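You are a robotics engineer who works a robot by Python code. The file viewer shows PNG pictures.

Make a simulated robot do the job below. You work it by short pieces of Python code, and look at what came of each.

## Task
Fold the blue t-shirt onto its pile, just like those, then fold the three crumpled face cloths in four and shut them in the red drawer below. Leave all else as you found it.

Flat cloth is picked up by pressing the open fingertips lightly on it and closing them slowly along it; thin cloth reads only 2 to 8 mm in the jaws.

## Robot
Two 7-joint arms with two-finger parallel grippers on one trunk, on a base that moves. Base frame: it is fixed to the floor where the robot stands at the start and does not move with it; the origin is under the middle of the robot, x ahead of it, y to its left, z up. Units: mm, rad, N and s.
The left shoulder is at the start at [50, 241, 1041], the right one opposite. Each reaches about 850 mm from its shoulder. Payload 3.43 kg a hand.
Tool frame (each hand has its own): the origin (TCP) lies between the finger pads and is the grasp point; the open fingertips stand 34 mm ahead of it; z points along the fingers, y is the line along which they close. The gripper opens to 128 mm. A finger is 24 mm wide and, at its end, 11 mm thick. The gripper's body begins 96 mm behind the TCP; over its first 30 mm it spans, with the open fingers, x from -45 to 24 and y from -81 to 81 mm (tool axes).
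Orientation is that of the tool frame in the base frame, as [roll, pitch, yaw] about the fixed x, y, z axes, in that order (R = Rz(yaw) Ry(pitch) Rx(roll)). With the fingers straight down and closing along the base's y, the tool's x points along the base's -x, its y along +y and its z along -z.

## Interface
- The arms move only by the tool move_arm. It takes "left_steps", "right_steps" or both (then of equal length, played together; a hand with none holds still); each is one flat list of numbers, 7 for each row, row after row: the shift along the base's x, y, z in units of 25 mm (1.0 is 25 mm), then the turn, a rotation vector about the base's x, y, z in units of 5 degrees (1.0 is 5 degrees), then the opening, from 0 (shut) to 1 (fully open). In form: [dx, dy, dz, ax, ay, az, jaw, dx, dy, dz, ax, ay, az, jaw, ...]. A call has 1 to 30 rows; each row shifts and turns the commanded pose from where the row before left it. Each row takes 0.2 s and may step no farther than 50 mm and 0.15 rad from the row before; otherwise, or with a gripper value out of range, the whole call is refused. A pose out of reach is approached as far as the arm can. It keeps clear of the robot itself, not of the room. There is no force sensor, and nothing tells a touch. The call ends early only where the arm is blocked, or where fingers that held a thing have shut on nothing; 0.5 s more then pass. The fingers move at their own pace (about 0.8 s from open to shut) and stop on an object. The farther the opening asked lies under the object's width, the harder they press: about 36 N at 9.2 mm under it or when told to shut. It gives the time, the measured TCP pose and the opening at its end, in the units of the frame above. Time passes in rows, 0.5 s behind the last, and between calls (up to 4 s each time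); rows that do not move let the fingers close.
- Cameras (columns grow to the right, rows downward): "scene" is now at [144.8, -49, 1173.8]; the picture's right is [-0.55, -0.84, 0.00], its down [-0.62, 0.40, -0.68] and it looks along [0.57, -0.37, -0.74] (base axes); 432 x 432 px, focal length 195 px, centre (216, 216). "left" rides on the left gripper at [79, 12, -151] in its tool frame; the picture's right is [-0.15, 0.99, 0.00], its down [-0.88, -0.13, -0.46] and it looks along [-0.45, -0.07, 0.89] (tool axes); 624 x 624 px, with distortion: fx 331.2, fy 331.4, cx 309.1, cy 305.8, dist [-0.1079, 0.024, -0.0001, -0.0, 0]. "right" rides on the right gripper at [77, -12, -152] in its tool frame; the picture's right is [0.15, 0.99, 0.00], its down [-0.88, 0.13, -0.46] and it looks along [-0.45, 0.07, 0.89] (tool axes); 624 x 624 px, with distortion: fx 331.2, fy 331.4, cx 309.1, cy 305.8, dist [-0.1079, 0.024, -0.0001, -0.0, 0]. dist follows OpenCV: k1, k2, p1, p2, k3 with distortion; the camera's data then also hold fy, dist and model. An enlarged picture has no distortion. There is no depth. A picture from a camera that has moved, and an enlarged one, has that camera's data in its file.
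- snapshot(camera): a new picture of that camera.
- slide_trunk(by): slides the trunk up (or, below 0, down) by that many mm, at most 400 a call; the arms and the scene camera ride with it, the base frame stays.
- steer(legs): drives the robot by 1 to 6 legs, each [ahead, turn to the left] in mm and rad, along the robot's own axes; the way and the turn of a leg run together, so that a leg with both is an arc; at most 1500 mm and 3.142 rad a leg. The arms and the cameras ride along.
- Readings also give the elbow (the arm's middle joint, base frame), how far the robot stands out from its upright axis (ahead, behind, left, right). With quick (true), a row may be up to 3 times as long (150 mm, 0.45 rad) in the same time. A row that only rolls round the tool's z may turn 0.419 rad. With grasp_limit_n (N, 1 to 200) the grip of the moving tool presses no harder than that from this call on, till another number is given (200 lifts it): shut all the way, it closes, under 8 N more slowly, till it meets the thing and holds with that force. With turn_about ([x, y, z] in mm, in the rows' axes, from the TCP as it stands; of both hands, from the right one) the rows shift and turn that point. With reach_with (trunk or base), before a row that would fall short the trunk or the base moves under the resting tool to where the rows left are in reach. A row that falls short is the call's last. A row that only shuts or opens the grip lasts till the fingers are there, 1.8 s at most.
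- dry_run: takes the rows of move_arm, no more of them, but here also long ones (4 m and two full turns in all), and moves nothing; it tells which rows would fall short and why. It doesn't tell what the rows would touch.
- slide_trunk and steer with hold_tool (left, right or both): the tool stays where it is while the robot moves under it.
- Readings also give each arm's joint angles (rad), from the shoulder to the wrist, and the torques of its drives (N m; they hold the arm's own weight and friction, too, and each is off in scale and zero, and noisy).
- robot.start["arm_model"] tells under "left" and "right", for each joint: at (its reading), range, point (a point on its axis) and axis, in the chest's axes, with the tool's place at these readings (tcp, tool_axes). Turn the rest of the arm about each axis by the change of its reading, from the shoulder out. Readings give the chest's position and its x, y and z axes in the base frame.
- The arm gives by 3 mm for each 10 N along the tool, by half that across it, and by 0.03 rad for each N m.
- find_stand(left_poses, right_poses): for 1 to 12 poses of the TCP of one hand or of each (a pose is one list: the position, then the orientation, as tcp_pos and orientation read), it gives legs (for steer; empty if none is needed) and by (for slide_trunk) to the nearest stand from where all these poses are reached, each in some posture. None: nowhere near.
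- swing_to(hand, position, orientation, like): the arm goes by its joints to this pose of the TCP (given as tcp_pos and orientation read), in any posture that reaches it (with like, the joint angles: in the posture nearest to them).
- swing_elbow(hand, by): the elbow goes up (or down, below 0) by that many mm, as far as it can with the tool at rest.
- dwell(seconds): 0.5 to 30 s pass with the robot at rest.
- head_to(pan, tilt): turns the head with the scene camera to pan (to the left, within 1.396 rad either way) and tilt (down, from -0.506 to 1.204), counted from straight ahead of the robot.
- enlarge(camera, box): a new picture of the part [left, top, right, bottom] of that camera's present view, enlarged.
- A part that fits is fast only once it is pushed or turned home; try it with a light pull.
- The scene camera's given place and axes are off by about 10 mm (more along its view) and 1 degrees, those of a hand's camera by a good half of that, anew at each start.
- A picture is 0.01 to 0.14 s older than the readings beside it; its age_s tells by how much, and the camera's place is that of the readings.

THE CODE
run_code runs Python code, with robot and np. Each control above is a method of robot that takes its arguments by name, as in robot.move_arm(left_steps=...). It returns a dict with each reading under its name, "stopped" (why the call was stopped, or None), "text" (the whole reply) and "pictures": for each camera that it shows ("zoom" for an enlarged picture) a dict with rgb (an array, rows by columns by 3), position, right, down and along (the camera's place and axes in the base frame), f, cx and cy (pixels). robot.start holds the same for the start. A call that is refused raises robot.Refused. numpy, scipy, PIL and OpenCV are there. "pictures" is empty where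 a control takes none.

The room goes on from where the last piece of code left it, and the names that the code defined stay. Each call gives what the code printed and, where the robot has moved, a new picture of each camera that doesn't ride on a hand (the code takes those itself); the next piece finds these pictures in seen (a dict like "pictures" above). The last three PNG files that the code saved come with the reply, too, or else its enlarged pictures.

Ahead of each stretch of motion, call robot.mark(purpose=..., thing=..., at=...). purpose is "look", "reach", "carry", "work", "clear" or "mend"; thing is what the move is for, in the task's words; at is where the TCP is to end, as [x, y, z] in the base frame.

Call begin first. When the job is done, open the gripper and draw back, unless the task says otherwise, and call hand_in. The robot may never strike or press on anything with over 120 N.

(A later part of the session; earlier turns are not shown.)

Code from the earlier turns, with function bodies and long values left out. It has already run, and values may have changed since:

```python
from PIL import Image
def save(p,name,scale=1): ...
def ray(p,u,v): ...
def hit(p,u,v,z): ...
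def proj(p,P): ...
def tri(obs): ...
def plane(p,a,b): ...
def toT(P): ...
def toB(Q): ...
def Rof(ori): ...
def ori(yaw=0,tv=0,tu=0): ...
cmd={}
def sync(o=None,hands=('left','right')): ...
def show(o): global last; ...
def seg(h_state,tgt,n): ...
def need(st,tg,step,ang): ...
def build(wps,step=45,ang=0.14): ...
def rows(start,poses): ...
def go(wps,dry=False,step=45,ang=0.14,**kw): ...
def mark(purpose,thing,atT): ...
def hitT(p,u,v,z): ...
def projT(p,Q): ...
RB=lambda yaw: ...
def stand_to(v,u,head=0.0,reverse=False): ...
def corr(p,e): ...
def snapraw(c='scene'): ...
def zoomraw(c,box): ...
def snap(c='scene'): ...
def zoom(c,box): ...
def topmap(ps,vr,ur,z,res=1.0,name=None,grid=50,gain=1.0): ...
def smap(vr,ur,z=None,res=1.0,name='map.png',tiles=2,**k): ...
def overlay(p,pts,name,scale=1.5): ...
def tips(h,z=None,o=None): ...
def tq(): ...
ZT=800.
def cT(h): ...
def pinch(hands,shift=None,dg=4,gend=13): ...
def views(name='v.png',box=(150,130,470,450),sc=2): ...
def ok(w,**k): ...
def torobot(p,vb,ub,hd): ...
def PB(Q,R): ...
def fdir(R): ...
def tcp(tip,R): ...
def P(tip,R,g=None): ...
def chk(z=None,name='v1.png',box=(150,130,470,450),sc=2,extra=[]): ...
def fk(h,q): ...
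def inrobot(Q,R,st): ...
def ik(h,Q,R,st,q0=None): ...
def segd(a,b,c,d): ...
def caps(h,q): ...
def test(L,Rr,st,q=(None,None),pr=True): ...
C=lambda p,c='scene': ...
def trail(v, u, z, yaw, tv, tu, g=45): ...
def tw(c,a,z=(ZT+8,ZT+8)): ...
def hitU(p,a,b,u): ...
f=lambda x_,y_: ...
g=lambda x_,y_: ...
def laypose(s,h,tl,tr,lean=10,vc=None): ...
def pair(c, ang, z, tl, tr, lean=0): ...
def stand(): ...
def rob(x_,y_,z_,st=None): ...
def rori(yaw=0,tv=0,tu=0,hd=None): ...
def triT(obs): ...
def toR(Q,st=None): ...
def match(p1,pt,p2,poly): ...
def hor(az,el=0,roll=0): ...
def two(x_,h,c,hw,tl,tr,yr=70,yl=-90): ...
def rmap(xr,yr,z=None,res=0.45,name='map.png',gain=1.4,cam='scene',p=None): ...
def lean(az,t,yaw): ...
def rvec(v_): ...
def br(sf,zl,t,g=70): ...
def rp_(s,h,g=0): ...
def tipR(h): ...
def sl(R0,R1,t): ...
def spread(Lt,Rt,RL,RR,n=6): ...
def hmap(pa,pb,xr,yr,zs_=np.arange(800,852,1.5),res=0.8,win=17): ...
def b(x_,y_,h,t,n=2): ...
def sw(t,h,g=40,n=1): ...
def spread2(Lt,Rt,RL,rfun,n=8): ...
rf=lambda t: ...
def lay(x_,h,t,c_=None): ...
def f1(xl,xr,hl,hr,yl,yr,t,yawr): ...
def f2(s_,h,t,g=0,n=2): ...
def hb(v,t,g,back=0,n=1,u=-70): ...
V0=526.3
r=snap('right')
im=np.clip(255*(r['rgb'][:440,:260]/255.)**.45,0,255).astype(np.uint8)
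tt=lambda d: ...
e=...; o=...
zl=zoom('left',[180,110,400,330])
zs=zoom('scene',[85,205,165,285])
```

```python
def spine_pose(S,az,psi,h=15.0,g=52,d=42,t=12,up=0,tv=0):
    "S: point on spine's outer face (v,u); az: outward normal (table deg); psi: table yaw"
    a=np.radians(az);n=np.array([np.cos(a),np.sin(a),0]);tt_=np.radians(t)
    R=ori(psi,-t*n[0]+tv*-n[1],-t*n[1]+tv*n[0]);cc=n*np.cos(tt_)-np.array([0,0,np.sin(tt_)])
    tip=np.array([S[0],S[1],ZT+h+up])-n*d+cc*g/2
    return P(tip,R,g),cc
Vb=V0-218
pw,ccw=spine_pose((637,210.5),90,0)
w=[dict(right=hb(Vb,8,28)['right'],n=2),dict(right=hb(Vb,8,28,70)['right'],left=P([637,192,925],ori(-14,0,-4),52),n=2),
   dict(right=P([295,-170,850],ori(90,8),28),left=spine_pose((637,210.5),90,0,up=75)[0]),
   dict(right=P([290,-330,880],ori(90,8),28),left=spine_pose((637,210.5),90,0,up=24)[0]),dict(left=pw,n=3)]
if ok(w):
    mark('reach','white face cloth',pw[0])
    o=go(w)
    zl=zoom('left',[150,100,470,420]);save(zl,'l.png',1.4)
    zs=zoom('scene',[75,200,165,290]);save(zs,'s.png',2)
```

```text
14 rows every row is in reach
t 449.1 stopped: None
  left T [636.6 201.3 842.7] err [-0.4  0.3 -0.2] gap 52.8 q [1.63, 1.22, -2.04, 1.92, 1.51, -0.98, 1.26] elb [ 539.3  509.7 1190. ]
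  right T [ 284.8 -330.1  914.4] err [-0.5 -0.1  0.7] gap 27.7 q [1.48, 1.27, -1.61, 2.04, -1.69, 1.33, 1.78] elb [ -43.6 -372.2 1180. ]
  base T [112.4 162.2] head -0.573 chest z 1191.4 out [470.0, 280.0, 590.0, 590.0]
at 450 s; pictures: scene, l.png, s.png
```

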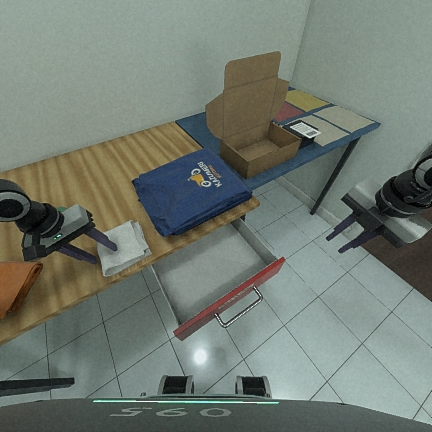

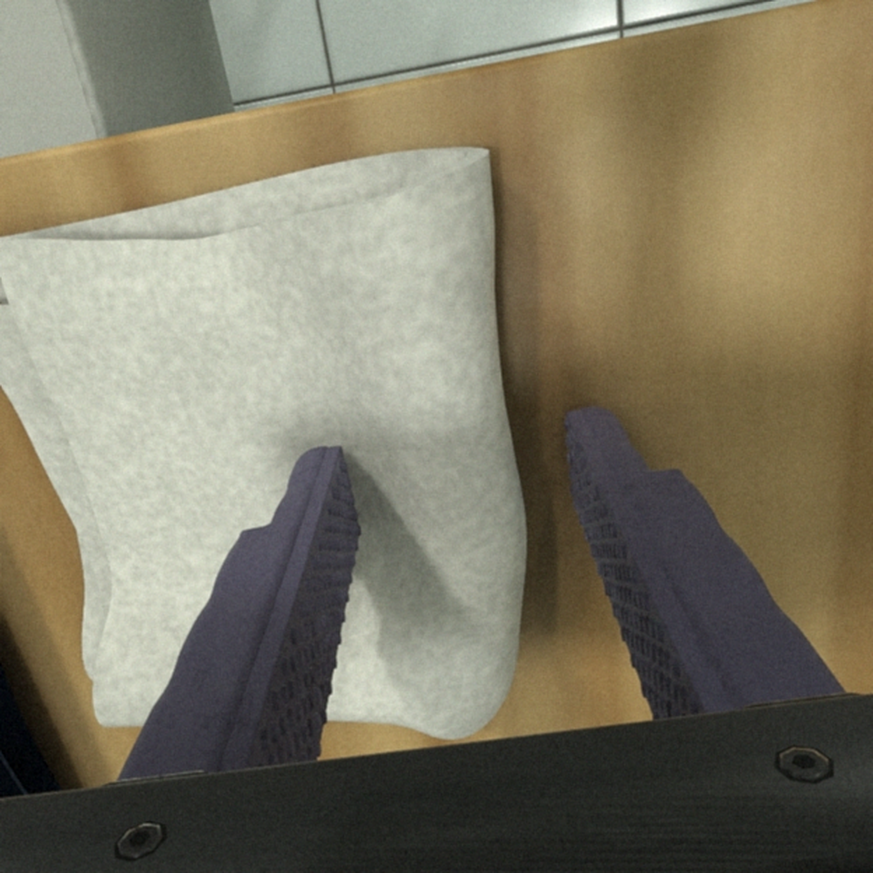

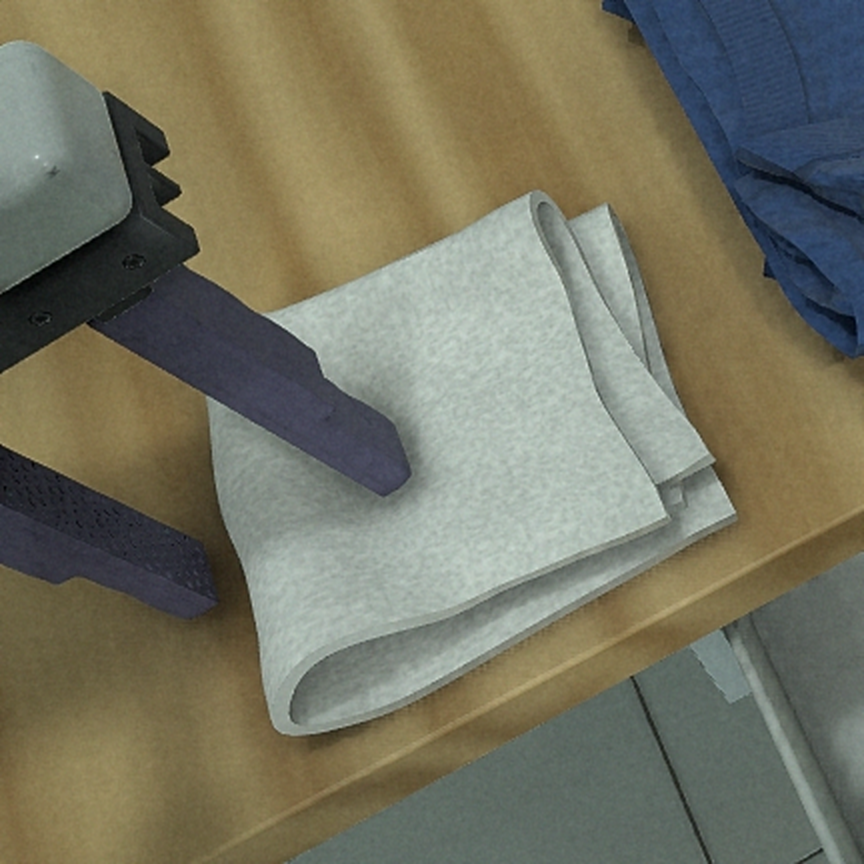

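```python
o=go([dict(left=(cT('left')-[0,0,1.6],None,None))])
o=pinch(['left'],shift={'left':-ccw*20+[0,0,-1.5]},dg=4,gend=20)
zl=zoom('left',[150,100,470,420]);save(zl,'l.png',1.4)
zs=zoom('scene',[75,200,165,290]);save(zs,'s.png',2)
```

```text
t 454.2 stopped: None
  left T [636.5 201.2 841.5] err [-0.5  0.2  0.2] gap 52.8 q [1.63, 1.22, -2.04, 1.92, 1.51, -0.97, 1.26] elb [ 539.3  509.7 1190. ]
  right T [ 284.8 -330.   914.3] err [-0.4  0.   0.6] gap 27.7 q [1.48, 1.27, -1.61, 2.05, -1.69, 1.33, 1.78] elb [ -43.6 -372.2 1180. ]
  base T [112.4 162.2] head -0.573 chest z 1191.4 out [470.0, 280.0, 590.0, 590.0]
t 457.0 stopped: None
  left T [636.8 183.2 845.5] err [-0.2  0.2  1.8] gap 9.7 q [1.62, 1.17, -2.02, 1.89, 1.52, -0.98, 1.28] elb [ 548.5  496.3 1190. ]
  right T [ 284.6 -329.9  914.4] err [-0.7  0.1  0.7] gap 27.7 q [1.48, 1.27, -1.61, 2.04, -1.69, 1.33, 1.78] elb [ -43.6 -372.2 1180. ]
  base T [112.4 162.2] head -0.573 chest z 1191.4 out [480.0, 280.0, 590.0, 590.0]
at 457 s; pictures: scene, l.png, s.png
```

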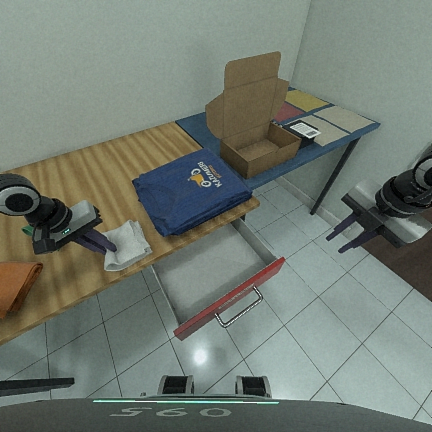

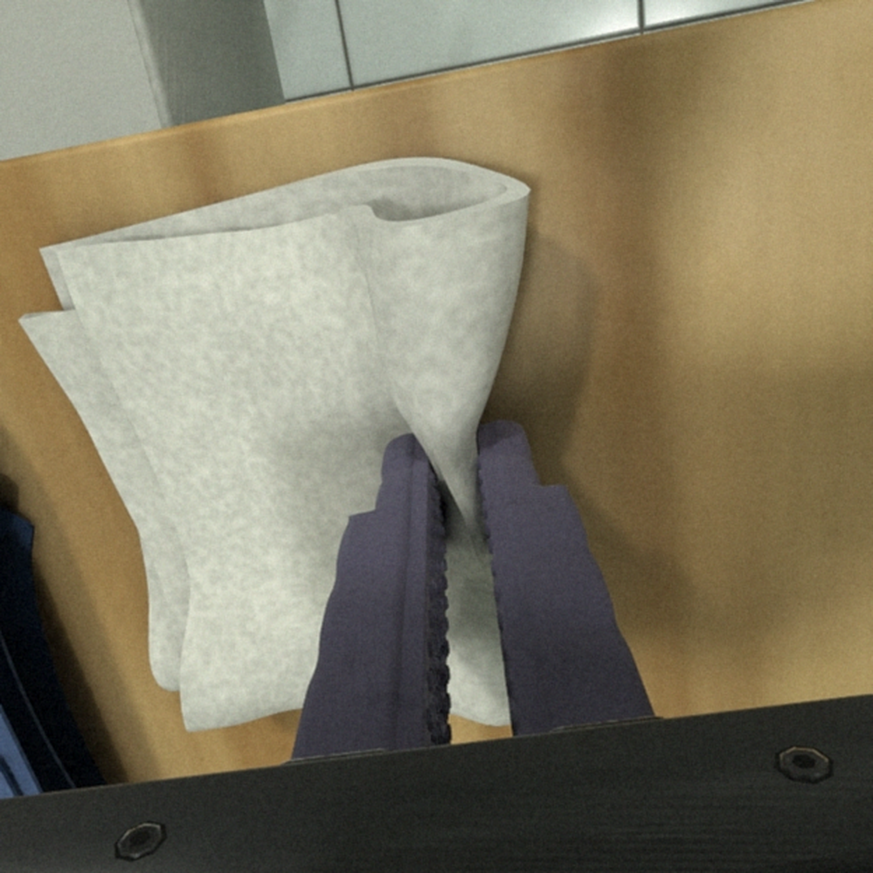

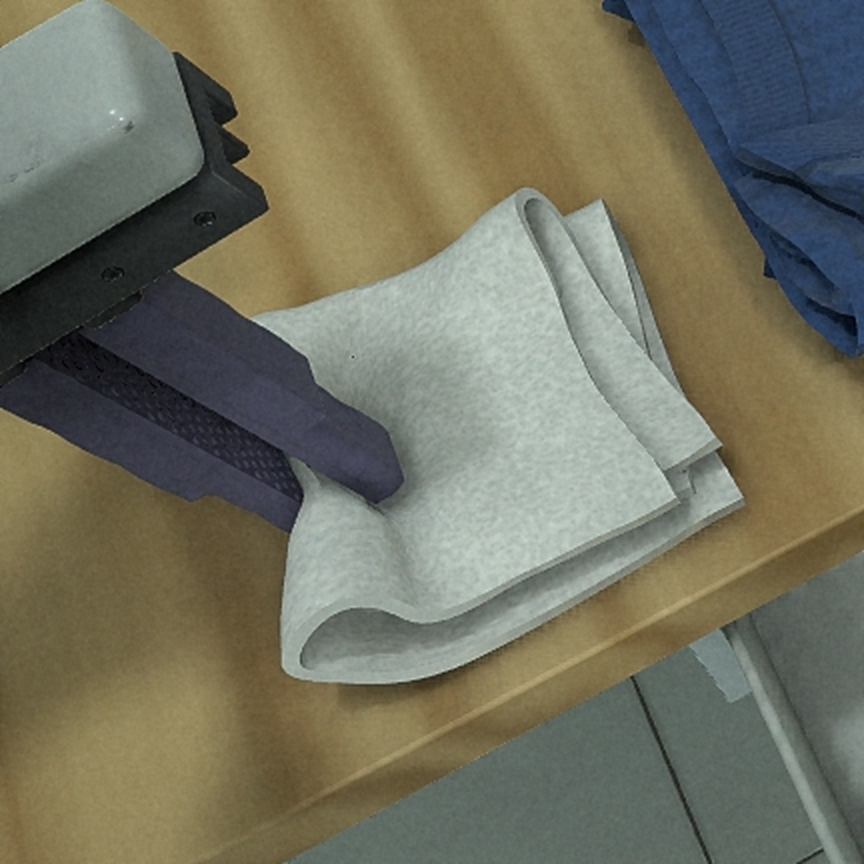

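```python
Rw=ori(0,0,-12)
w=[dict(left=P([637,166,845],Rw,0),n=2),dict(left=P([632,150,915],Rw,0),n=2),dict(left=P([570,140,935],Rw,0)),dict(left=P([480,100,925],Rw,0)),dict(left=P([452,0,900],Rw,0)),dict(left=P([450,-130,870],Rw,0))]
if ok(w,step=35):
    mark('carry','white face cloth',[450,-123,903])
    o=go(w,step=35)
```

```text
18 rows every row is in reach
t 461.2 stopped: None
  left T [ 448.9 -123.   903.1] err [-1.1 -0.  -0.2] gap 9.4 q [1.63, 0.17, -1.82, 1.63, 1.52, -1.14, 2.05] elb [ 557.7  197.6 1205. ]
  right T [ 285.1 -329.9  914.3] err [-0.2  0.1  0.6] gap 27.7 q [1.52, 1.27, -1.66, 2.05, -1.68, 1.32, 1.79] elb [ -43.6 -372.2 1184. ]
  base T [112.4 162.2] head -0.573 chest z 1191.1 out [480.0, 280.0, 330.0, 600.0]
at 461 s; pictures: scene
```

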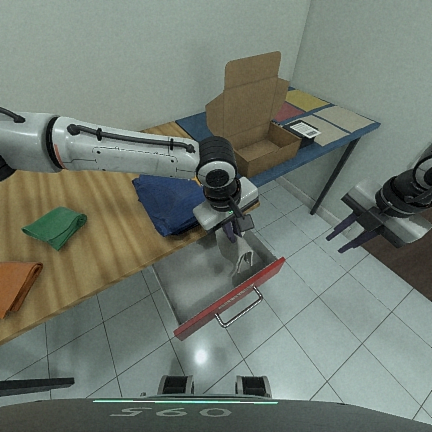

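```python
zs=zoom('scene',[150,170,320,340]);save(zs,'s.png',2)
l=snap('left');save(l,'l.png');r=snap('right');save(r,'r.png')
```

```text
at 463 s; pictures: s.png, l.png, r.png
```

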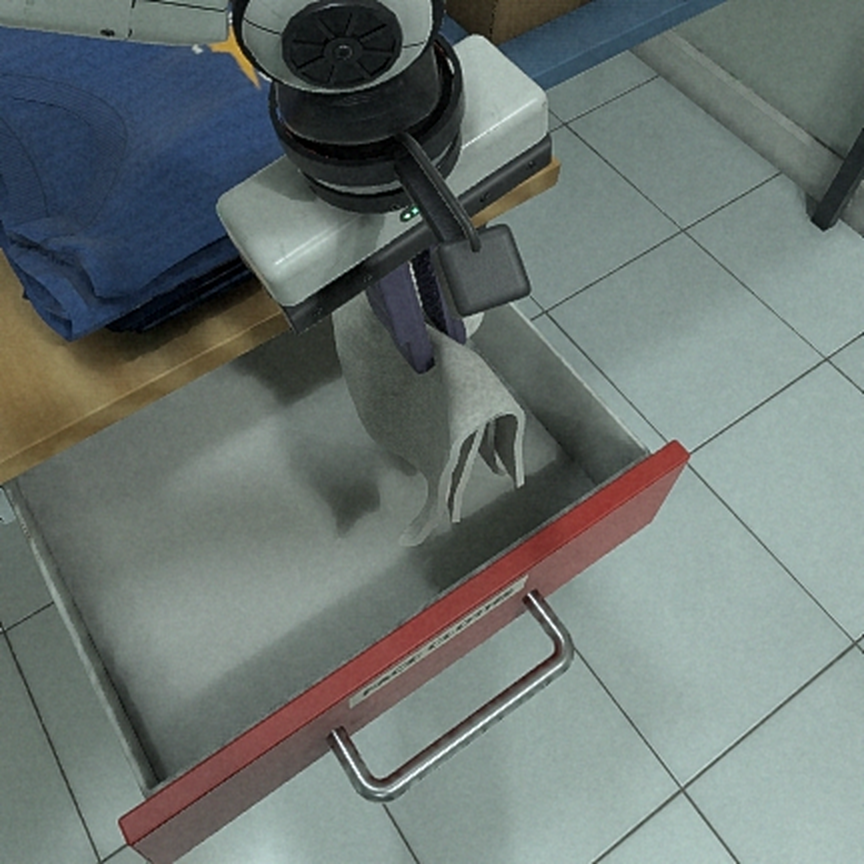

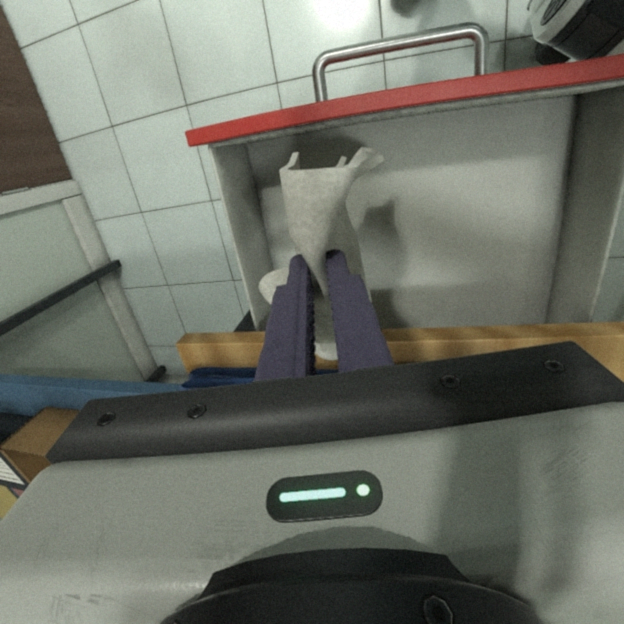

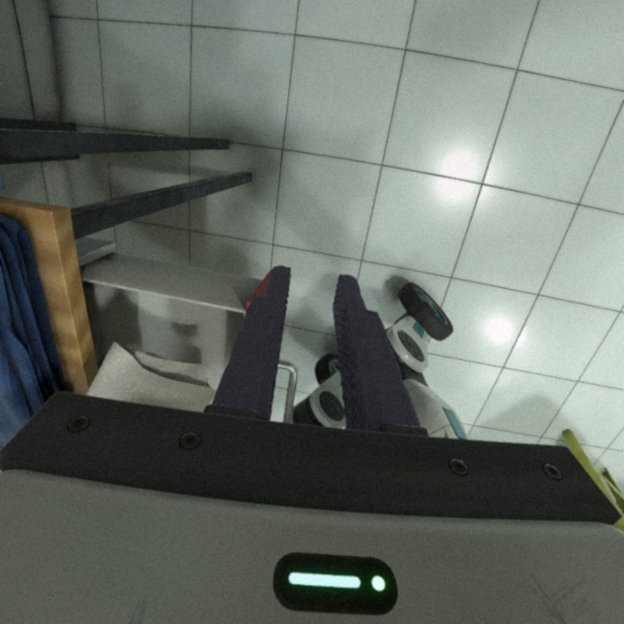

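```python
zl=zoom('left',[240,110,420,290]);save(zl,'l.png',1.4)
for a_,b_ in [((400,543),(383,158)),((455,520),(343,157)),((520,486),(296,153))]: print(*triT([(zs,a_[0]/2,a_[1]/2),(l,*b_)]))
print('front inner',hitT(l,420,108,766),hitT(l,250,140,766))
for t in (12,25,35):
    print(t,ok([dict(left=P([455,-190,800],ori(0,0,-t),0))]))
```

```text
[401.  -84.4 755. ] [5.0, 5.0]
[ 394.3 -117.4  761.3] [3.8, 3.8]
[ 383.1 -149.7  792.2] [2.4, 2.4]
front inner [363.4 -57.5 766. ] [ 366.4 -197.   766. ]
3 rows every row is in reach
12 True
2 rows every row is in reach
25 True
3 rows every row is in reach
35 True
at 466 s; pictures: scene, l.png
```

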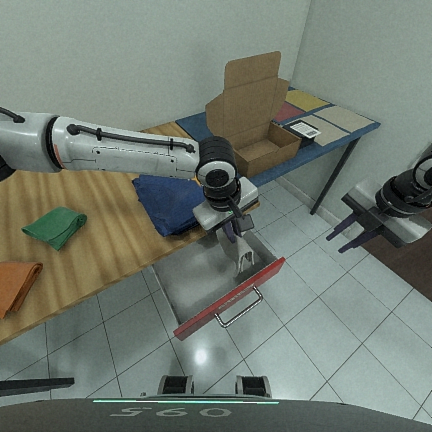

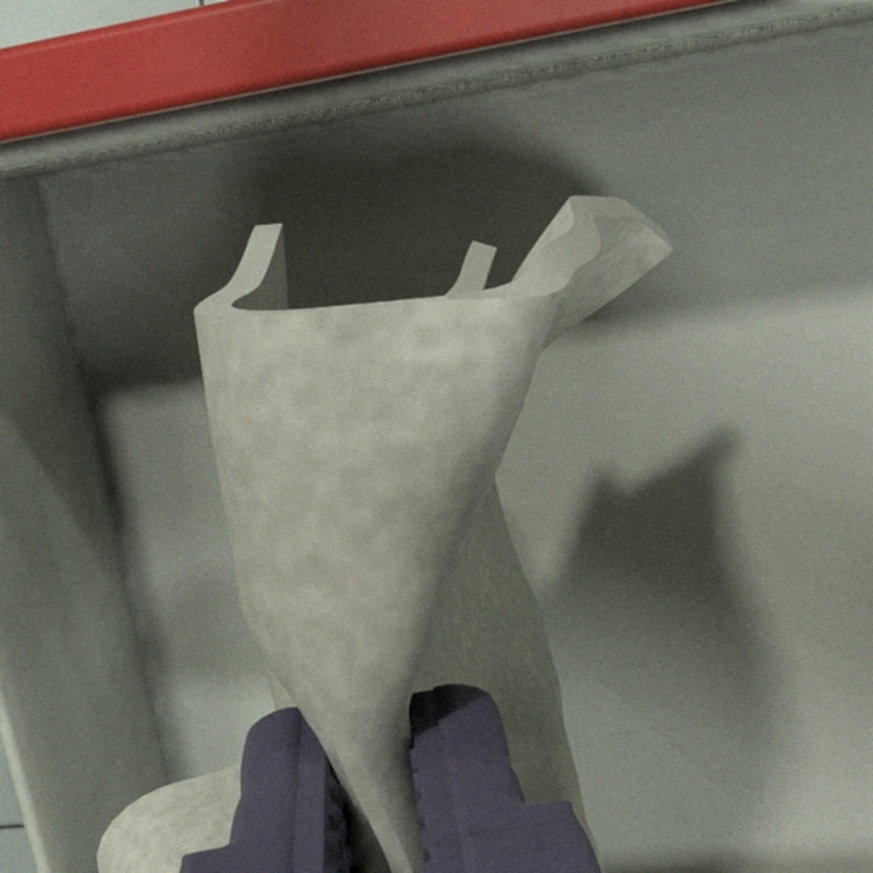

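```python
def dl(u,z,t,g=0,v=458,n=1): return dict(left=P([v,u,z],ori(0,0,-t),g),n=n)
w=[dl(-180,822,32),dl(-184,800,36),dl(-166,786,36),dl(-140,768,34),dl(-114,744,28),dl(-94,718,20),dl(-84,702,14,n=2)]
if ok(w,step=25):
    mark('carry','white face cloth',[458,-76,735])
    o=go(w,step=25)
    zs=zoom('scene',[140,190,300,350]);save(zs,'s.png',2)
    l=snap('left');save(l,'l.png')
```

```text
13 rows every row is in reach
t 469.6 stopped: None
  left T [457.9 -75.9 734.3] err [-0.1 -0.2 -0.7] gap 9.2 q [1.36, 0.22, -2.07, 1.58, 1.18, -0.83, 2.14] elb [ 558.6  217.7 1119. ]
  right T [ 284.9 -329.8  914.1] err [-0.4  0.2  0.4] gap 27.7 q [1.52, 1.27, -1.66, 2.05, -1.68, 1.32, 1.79] elb [ -43.6 -372.2 1184. ]
  base T [112.4 162.2] head -0.573 chest z 1191.2 out [470.0, 280.0, 360.0, 600.0]
at 470 s; pictures: scene, s.png, l.png
```

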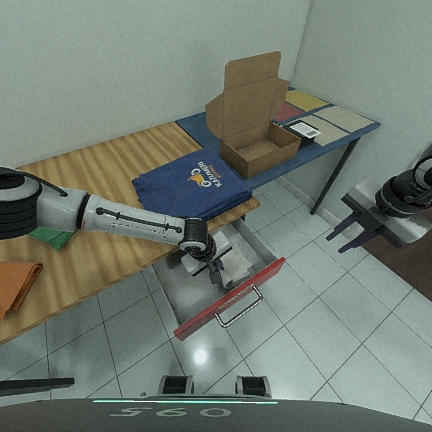

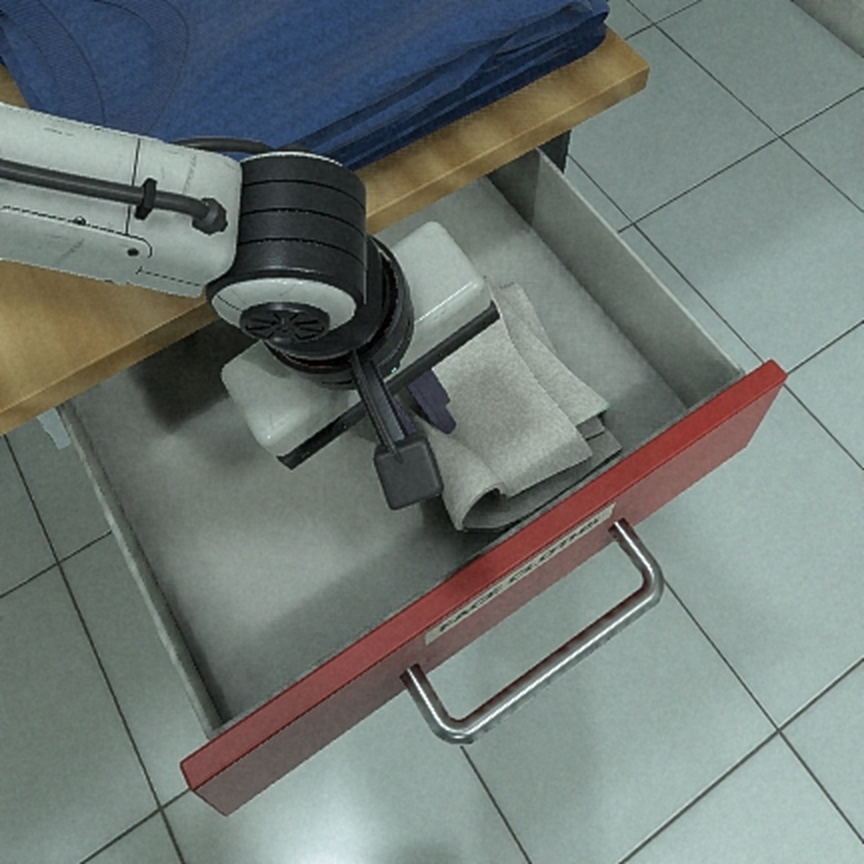

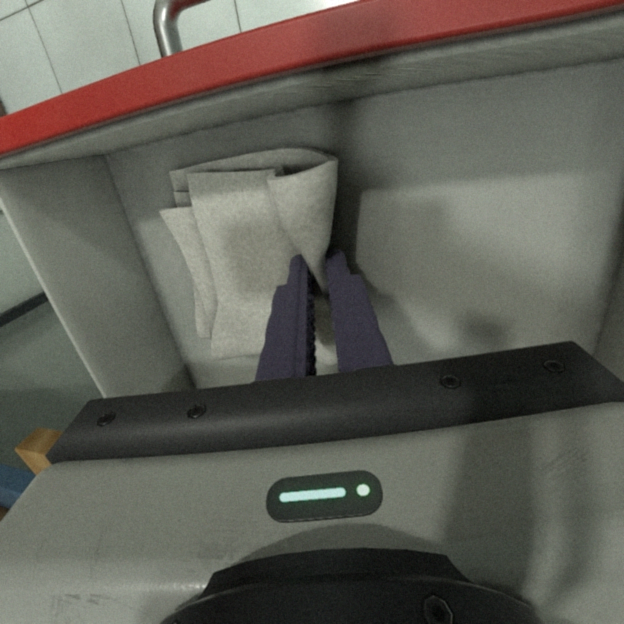

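```python
e=hitT(l,160,210,698);print(e,hitT(l,170,171,686),hitT(l,197,337,690))
du=(-235+13)-e[1];print(du)
u1=-84+du
w=[dl(u1,698,12,n=3),dl(u1+5,699,12,22,n=2),dl(u1+14,704,12,46,n=2),dl(u1+24,745,12,52,n=2),dl(u1+50,850,10,52)]
if ok(w):
    mark('carry','white face cloth',[458,u1+7,731])
    o=go(w)
    zs=zoom('scene',[140,190,300,350]);save(zs,'s.png',2)
    l=snap('left');save(l,'l.png')
    zg=zoom('scene',[10,190,100,280]);save(zg,'g.png',2)
```

```text
[ 408.9 -187.7  698. ] [ 386.3 -179.5  686. ] [ 517.2 -200.9  690. ]
-34.31508508392605
12 rows every row is in reach
t 473.0 stopped: None
  left T [458.3 -62.  882.7] err [ 0.3  0.4 -0.8] gap 52.2 q [1.65, 0.31, -1.9, 1.81, 1.48, -1.1, 2.1] elb [ 575.4  239.3 1208. ]
  right T [ 284.9 -329.9  914.3] err [-0.4  0.1  0.6] gap 27.7 q [1.51, 1.27, -1.65, 2.05, -1.68, 1.32, 1.79] elb [ -43.6 -372.2 1183. ]
  base T [112.4 162.2] head -0.573 chest z 1191.4 out [470.0, 280.0, 380.0, 600.0]
at 473 s; pictures: scene, s.png, l.png, g.png
```

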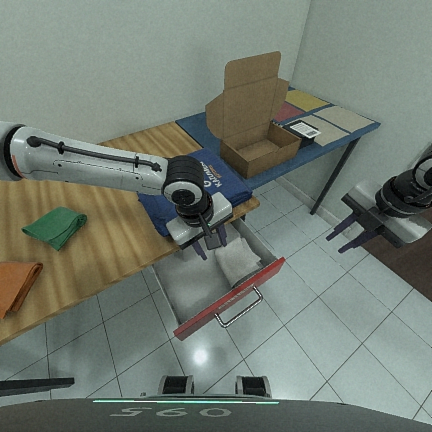

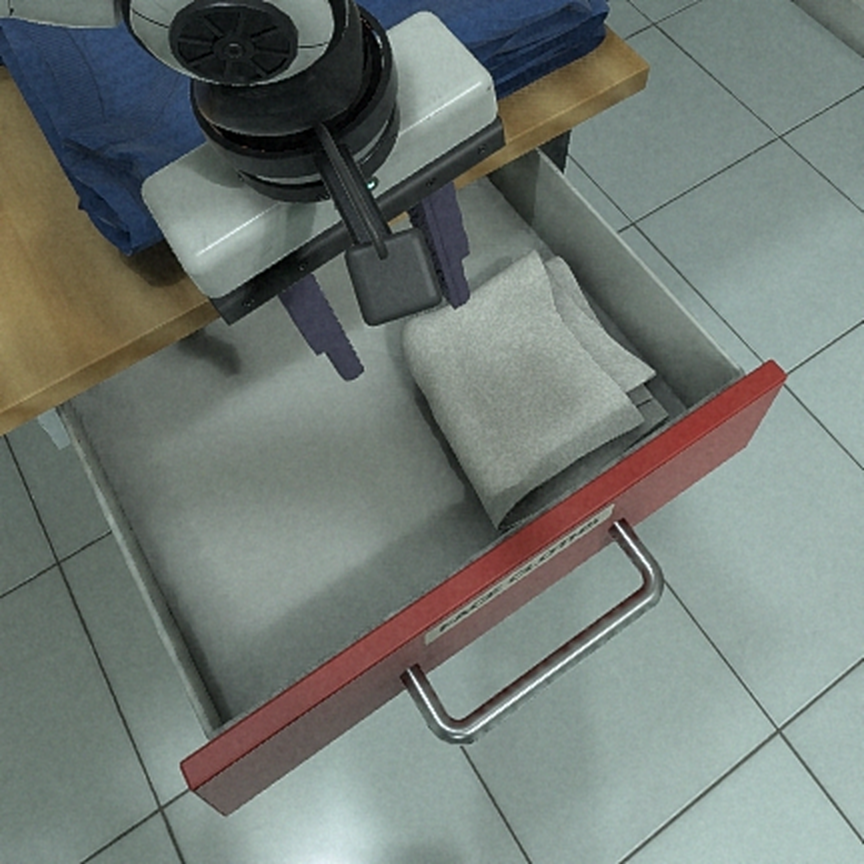

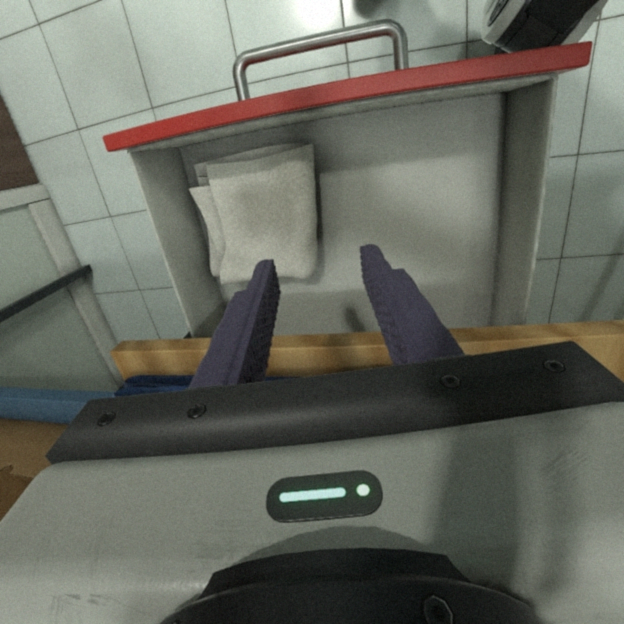

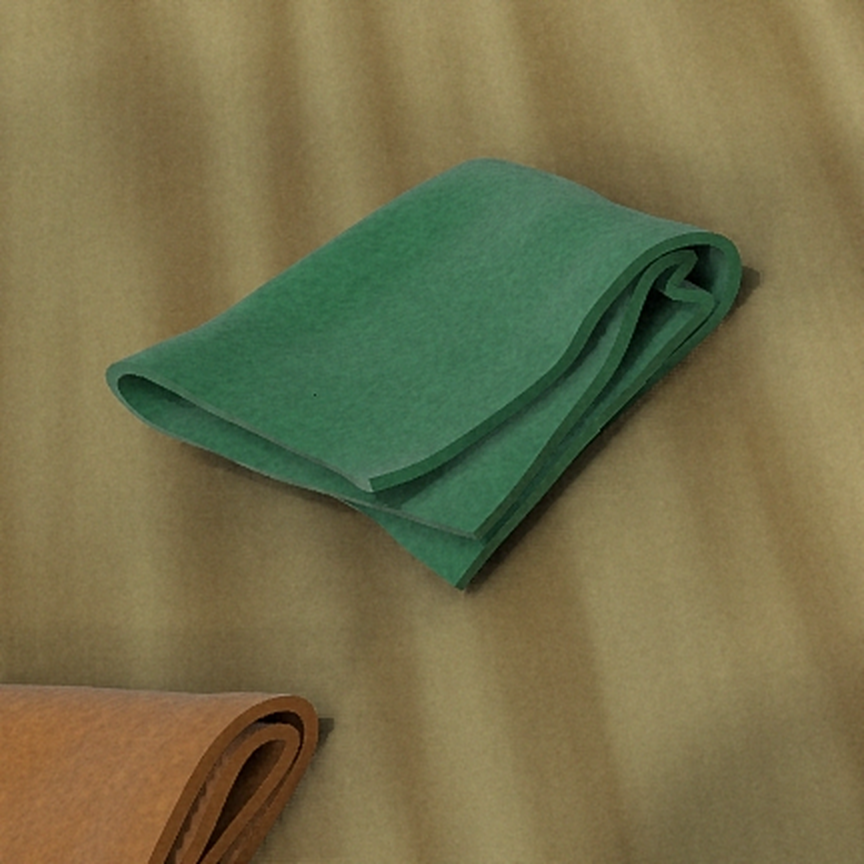

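```python
Sg=(860.3,245.6);kw=dict(az=-57,psi=33,tv=10,h=15.2)
w=[dict(left=P([490,20,910],ori(4,0,-4),52)),dict(left=P([660,170,920],ori(18,2,6),52)),dict(left=spine_pose(Sg,up=70,**kw)[0])]
if ok(w+[dict(left=spine_pose(Sg,**kw)[0])]):
    mark('reach','green face cloth',spine_pose(Sg,**kw)[0][0])
    o=go(w)
    zl=zoom('left',[170,100,470,400]);save(zl,'l.png',1.4)
    m=topmap(zl,(720,940),(180,410),ZT+13,0.3,'map.png',gain=1.4)
```

```text
15 rows every row is in reach
t 476.1 stopped: None
  left T [849.7 251.2 912.1] err [-0.5  0.8 -0.4] gap 52.2 q [1.64, 0.64, -2.02, 0.73, 1.67, -1.48, 1.23] elb [ 591.5  341.5 1200. ]
  right T [ 284.8 -329.9  914.4] err [-0.5  0.1  0.7] gap 27.7 q [1.51, 1.27, -1.65, 2.05, -1.68, 1.32, 1.79] elb [ -43.6 -372.2 1183. ]
  base T [112.4 162.2] head -0.573 chest z 1191.5 out [660.0, 280.0, 510.0, 600.0]
at 476 s; pictures: scene, l.png, map.png
```

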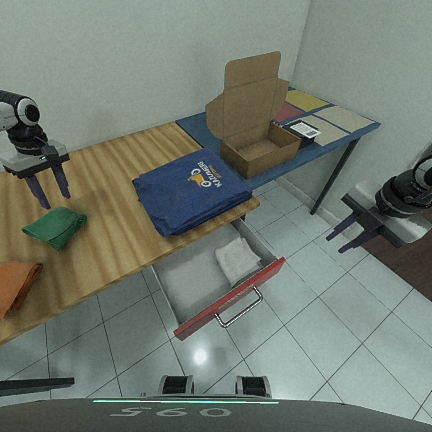

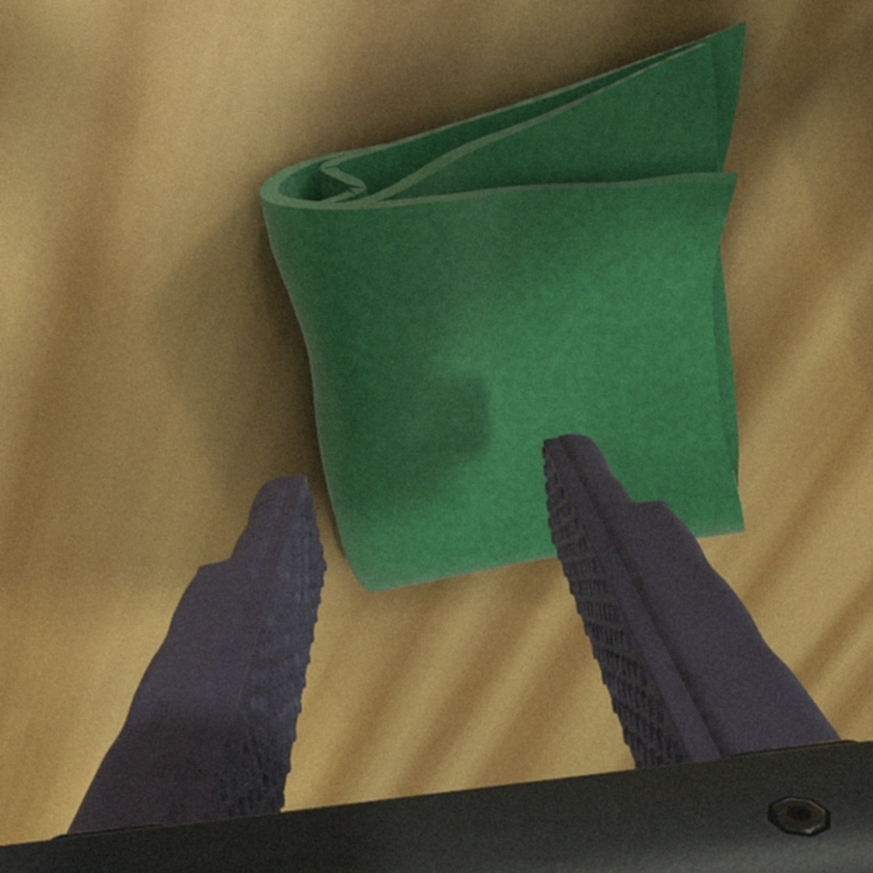

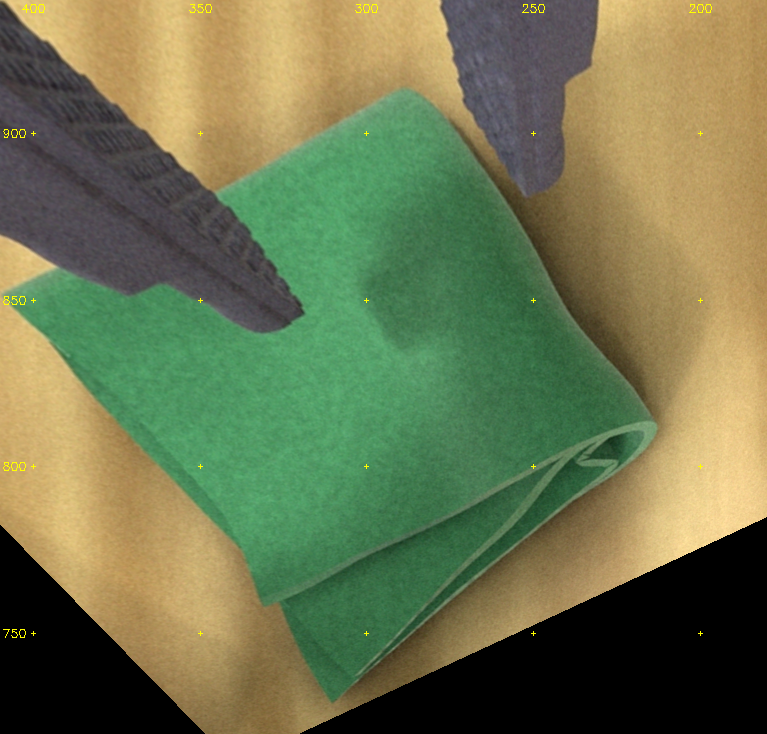

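```python
Sg=(860,248);pg,ccg=spine_pose(Sg,**kw)
o=go([dict(left=spine_pose(Sg,up=24,**kw)[0],n=2),dict(left=pg,n=3)])
o=pinch(['left'],shift={'left':-ccg*20+[0,0,-1.5]},dg=4,gend=20)
zl=zoom('left',[150,100,470,420]);save(zl,'l.png',1.4)
zg=zoom('scene',[10,185,100,275]);save(zg,'g.png',2)
```

```text
t 477.5 stopped: None
  left T [849.3 252.8 842.2] err [-0.6 -0.  -0.3] gap 52.2 q [1.5, 0.59, -2.04, 0.63, 1.7, -1.35, 1.21] elb [ 589.9  325.4 1163. ]
  right T [ 284.8 -330.1  914.3] err [-0.5 -0.1  0.6] gap 27.7 q [1.51, 1.27, -1.65, 2.05, -1.68, 1.32, 1.79] elb [ -43.6 -372.2 1183. ]
  base T [112.4 162.1] head -0.573 chest z 1191.3 out [660.0, 280.0, 510.0, 600.0]
t 480.2 stopped: None
  left T [839.8 266.8 846.7] err [-0.3 -1.1  1.7] gap 11.2 q [1.54, 0.68, -2.05, 0.78, 1.67, -1.35, 1.26] elb [ 591.2  352.2 1173. ]
  right T [ 284.5 -330.2  914.2] err [-0.8 -0.2  0.5] gap 27.7 q [1.51, 1.27, -1.65, 2.04, -1.68, 1.32, 1.79] elb [ -43.6 -372.2 1183. ]
  base T [112.4 162.2] head -0.573 chest z 1191.2 out [640.0, 280.0, 510.0, 600.0]
at 480 s; pictures: scene, l.png, g.png
```

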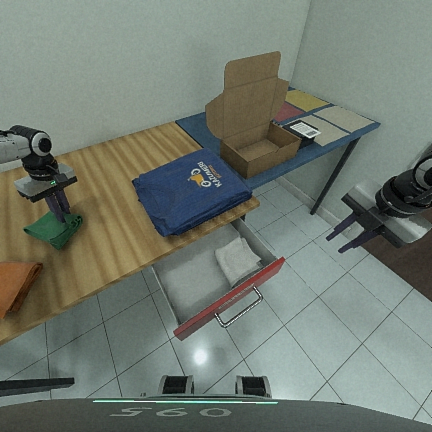

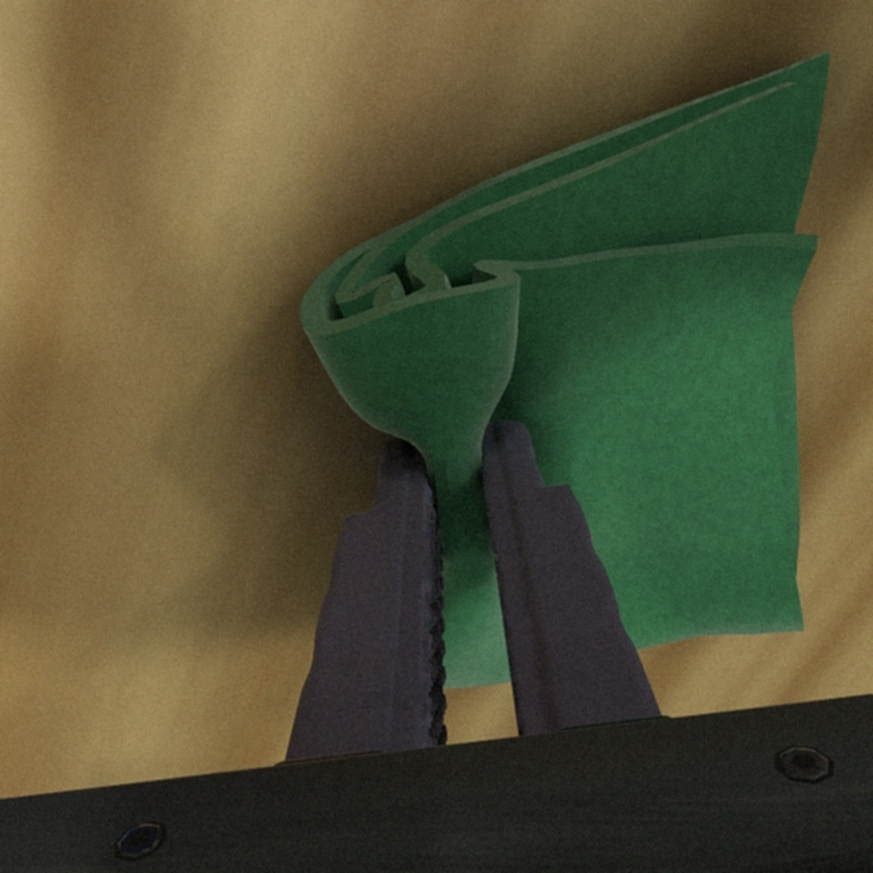

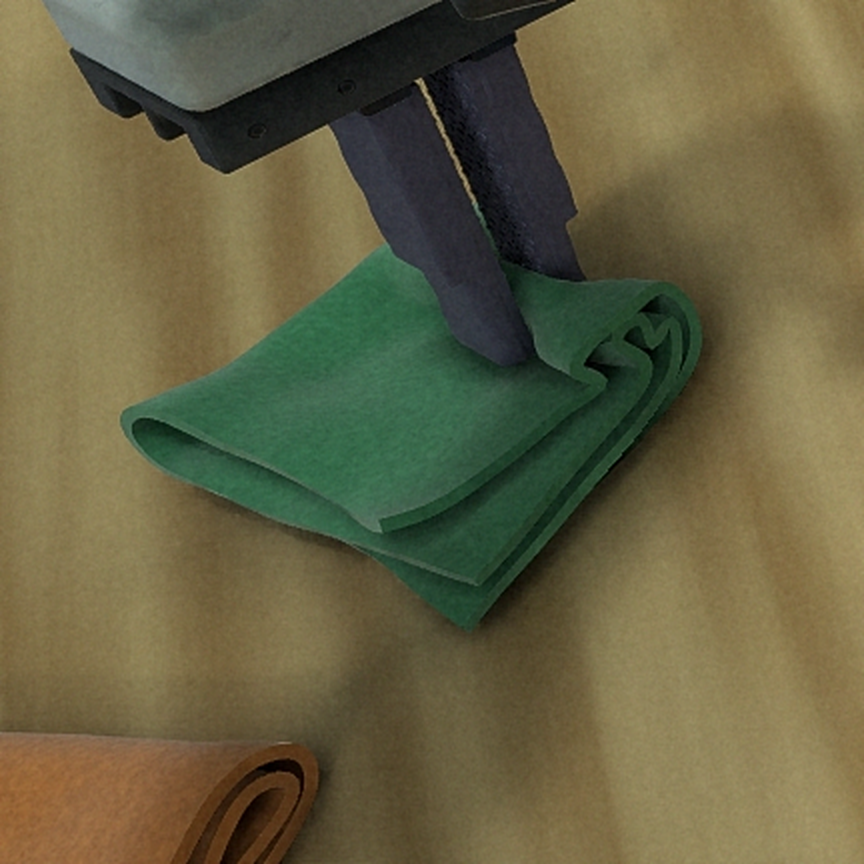

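```python
T0=cT('left')+34*fdir(cmd['left'][1]);Rg=cmd['left'][1];n_=np.array([np.cos(np.radians(123)),np.sin(np.radians(123)),0])
def dg_(u,z,t,g=0,v=460,n=1): return dict(left=P([v,u,z],ori(0,10,t),g),n=n)
w=[dict(left=P(T0+n_*10+[0,0,35],Rg,0),n=2),dict(left=P(T0+n_*24+[-10,0,105],Rg,0),n=2),dict(left=P([720,230,940],ori(24,6,14),0)),dict(left=P([560,140,935],ori(8,9,20),0)),dict(left=P([475,75,910],ori(0,10,26),0)),dg_(42,850,31)]
wl=[dg_(41,822,33),dg_(45,800,36),dg_(27,786,36),dg_(1,768,34),dg_(-25,744,28),dg_(-43,718,20),dg_(-52,702,14,n=2)]
if ok(w+wl,step=38):
    mark('carry','green face cloth',[454,25,879])
    o=go(w,step=38)
    zs=zoom('scene',[130,190,300,360]);save(zs,'s.png',2)
    l=snap('left');save(l,'l.png')
```

```text
26 rows every row is in reach
t 484.3 stopped: None
  left T [454.6  24.9 877.2] err [ 0.3  0.3 -1.5] gap 10.7 q [1.64, -0.01, -2.02, 1.53, 1.77, -1.68, 2.06] elb [ 530.4  152.8 1204. ]
  right T [ 285.1 -329.9  914.4] err [-0.2  0.1  0.7] gap 27.7 q [1.51, 1.27, -1.65, 2.05, -1.68, 1.32, 1.79] elb [ -43.6 -372.2 1182. ]
  base T [112.4 162.2] head -0.573 chest z 1190.4 out [470.0, 280.0, 300.0, 600.0]
at 485 s; pictures: scene, s.png, l.png
```

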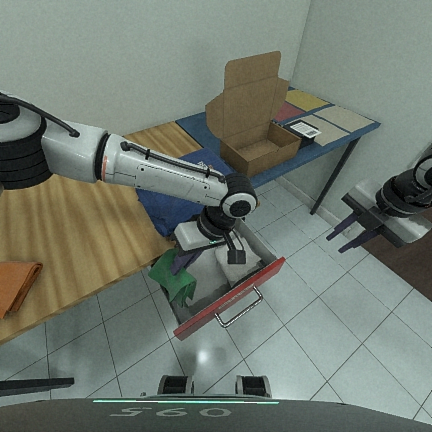

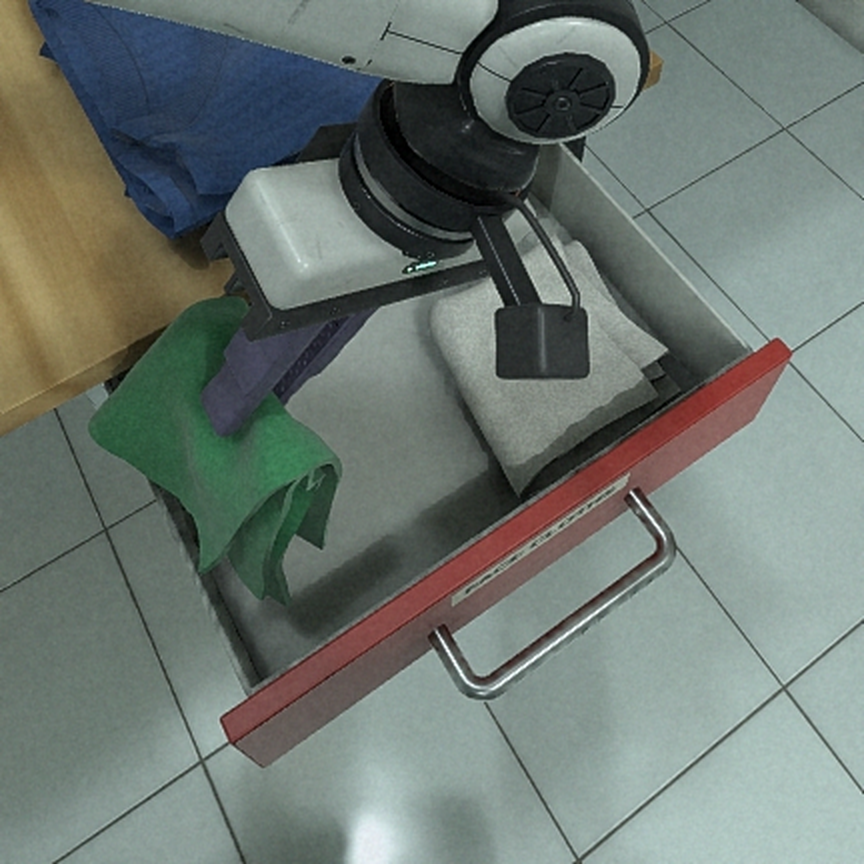

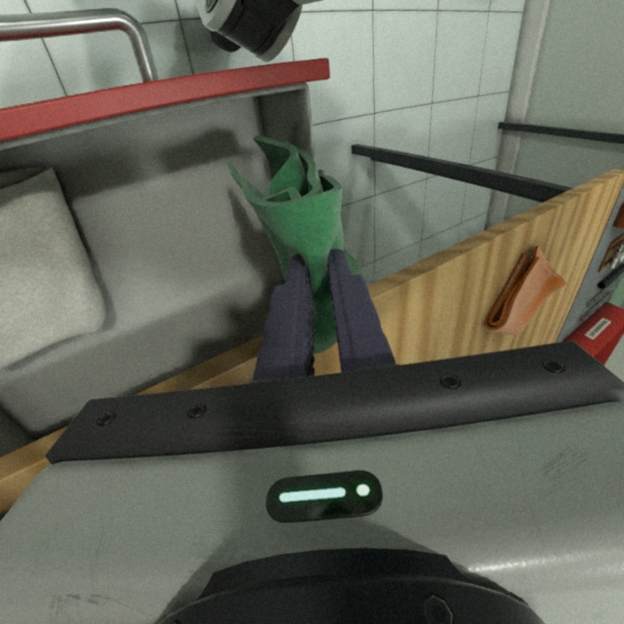

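```python
zl=zoom('left',[200,110,400,310]);save(zl,'l.png',1.4)
for a_,b_ in [((322,548),(230,165)),((287,603),(255,138)),((200,571),(322,170))]: print(*triT([(zs,a_[0]/2,a_[1]/2),(l,*b_)]))
print([hitT(zs,90/2,430/2,z) for z in (780,800,820)])
```

```text
[411.   35.  744.2] [1.3, 1.3]
[398.5  64.2 733.1] [2.1, 2.1]
[423.6  95.1 780.1] [1.9, 1.9]
[array([528.6, 116.5, 780. ]), array([517.9, 114.5, 800. ]), array([507.2, 112.5, 820. ])]
at 486 s; pictures: l.png
```

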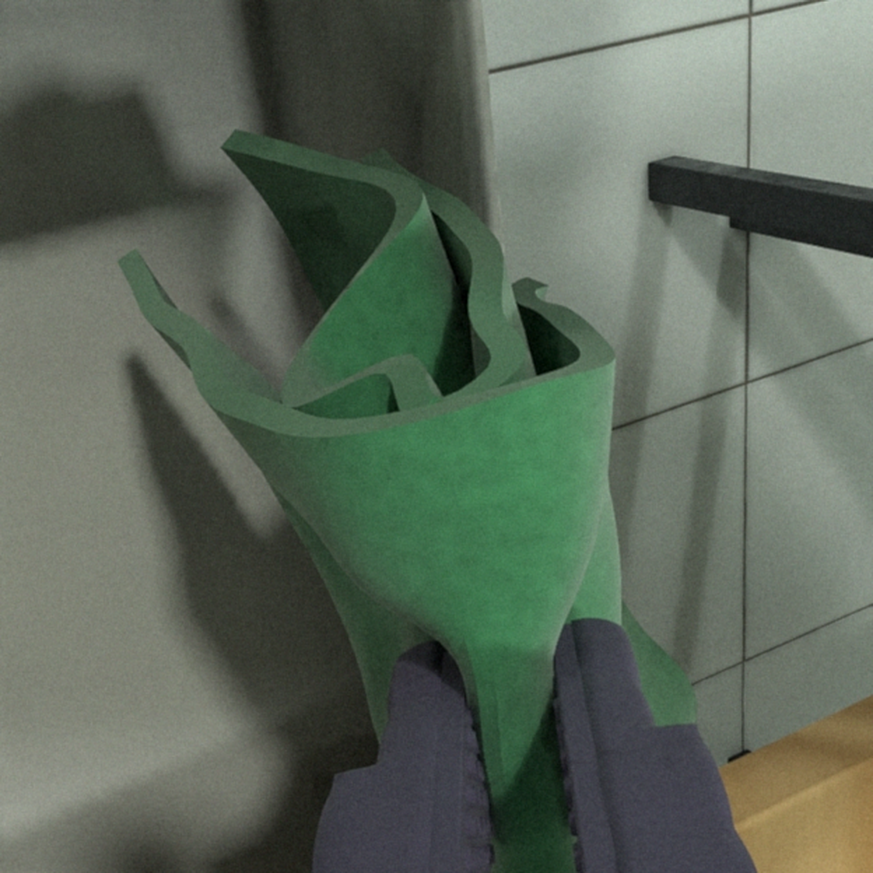

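```python
wl=[dg_(22,832,33),dg_(17,803,35),dg_(-2,787,36),dg_(-26,767,33),dg_(-48,744,27),dg_(-63,722,20),dg_(-68,708,14,n=2)]
if ok(wl,step=25):
    mark('carry','green face cloth',[454,-76,740])
    o=go(wl,step=25)
    zs=zoom('scene',[130,190,300,360]);save(zs,'s.png',2)
    l=snap('left');save(l,'l.png')
```

```text
13 rows every row is in reach
t 489.1 stopped: None
  left T [454.5 -75.6 739.1] err [ 0.3  0.6 -1.4] gap 10.6 q [1.3, -0.16, -2.02, 1.11, 1.42, -1.39, 1.95] elb [ 487.8  123.1 1103. ]
  right T [ 284.7 -330.   914.1] err [-0.5 -0.   0.4] gap 27.7 q [1.51, 1.27, -1.65, 2.04, -1.68, 1.32, 1.79] elb [ -43.6 -372.2 1184. ]
  base T [112.4 162.2] head -0.573 chest z 1192.1 out [470.0, 280.0, 300.0, 600.0]
at 489 s; pictures: scene, s.png, l.png
```

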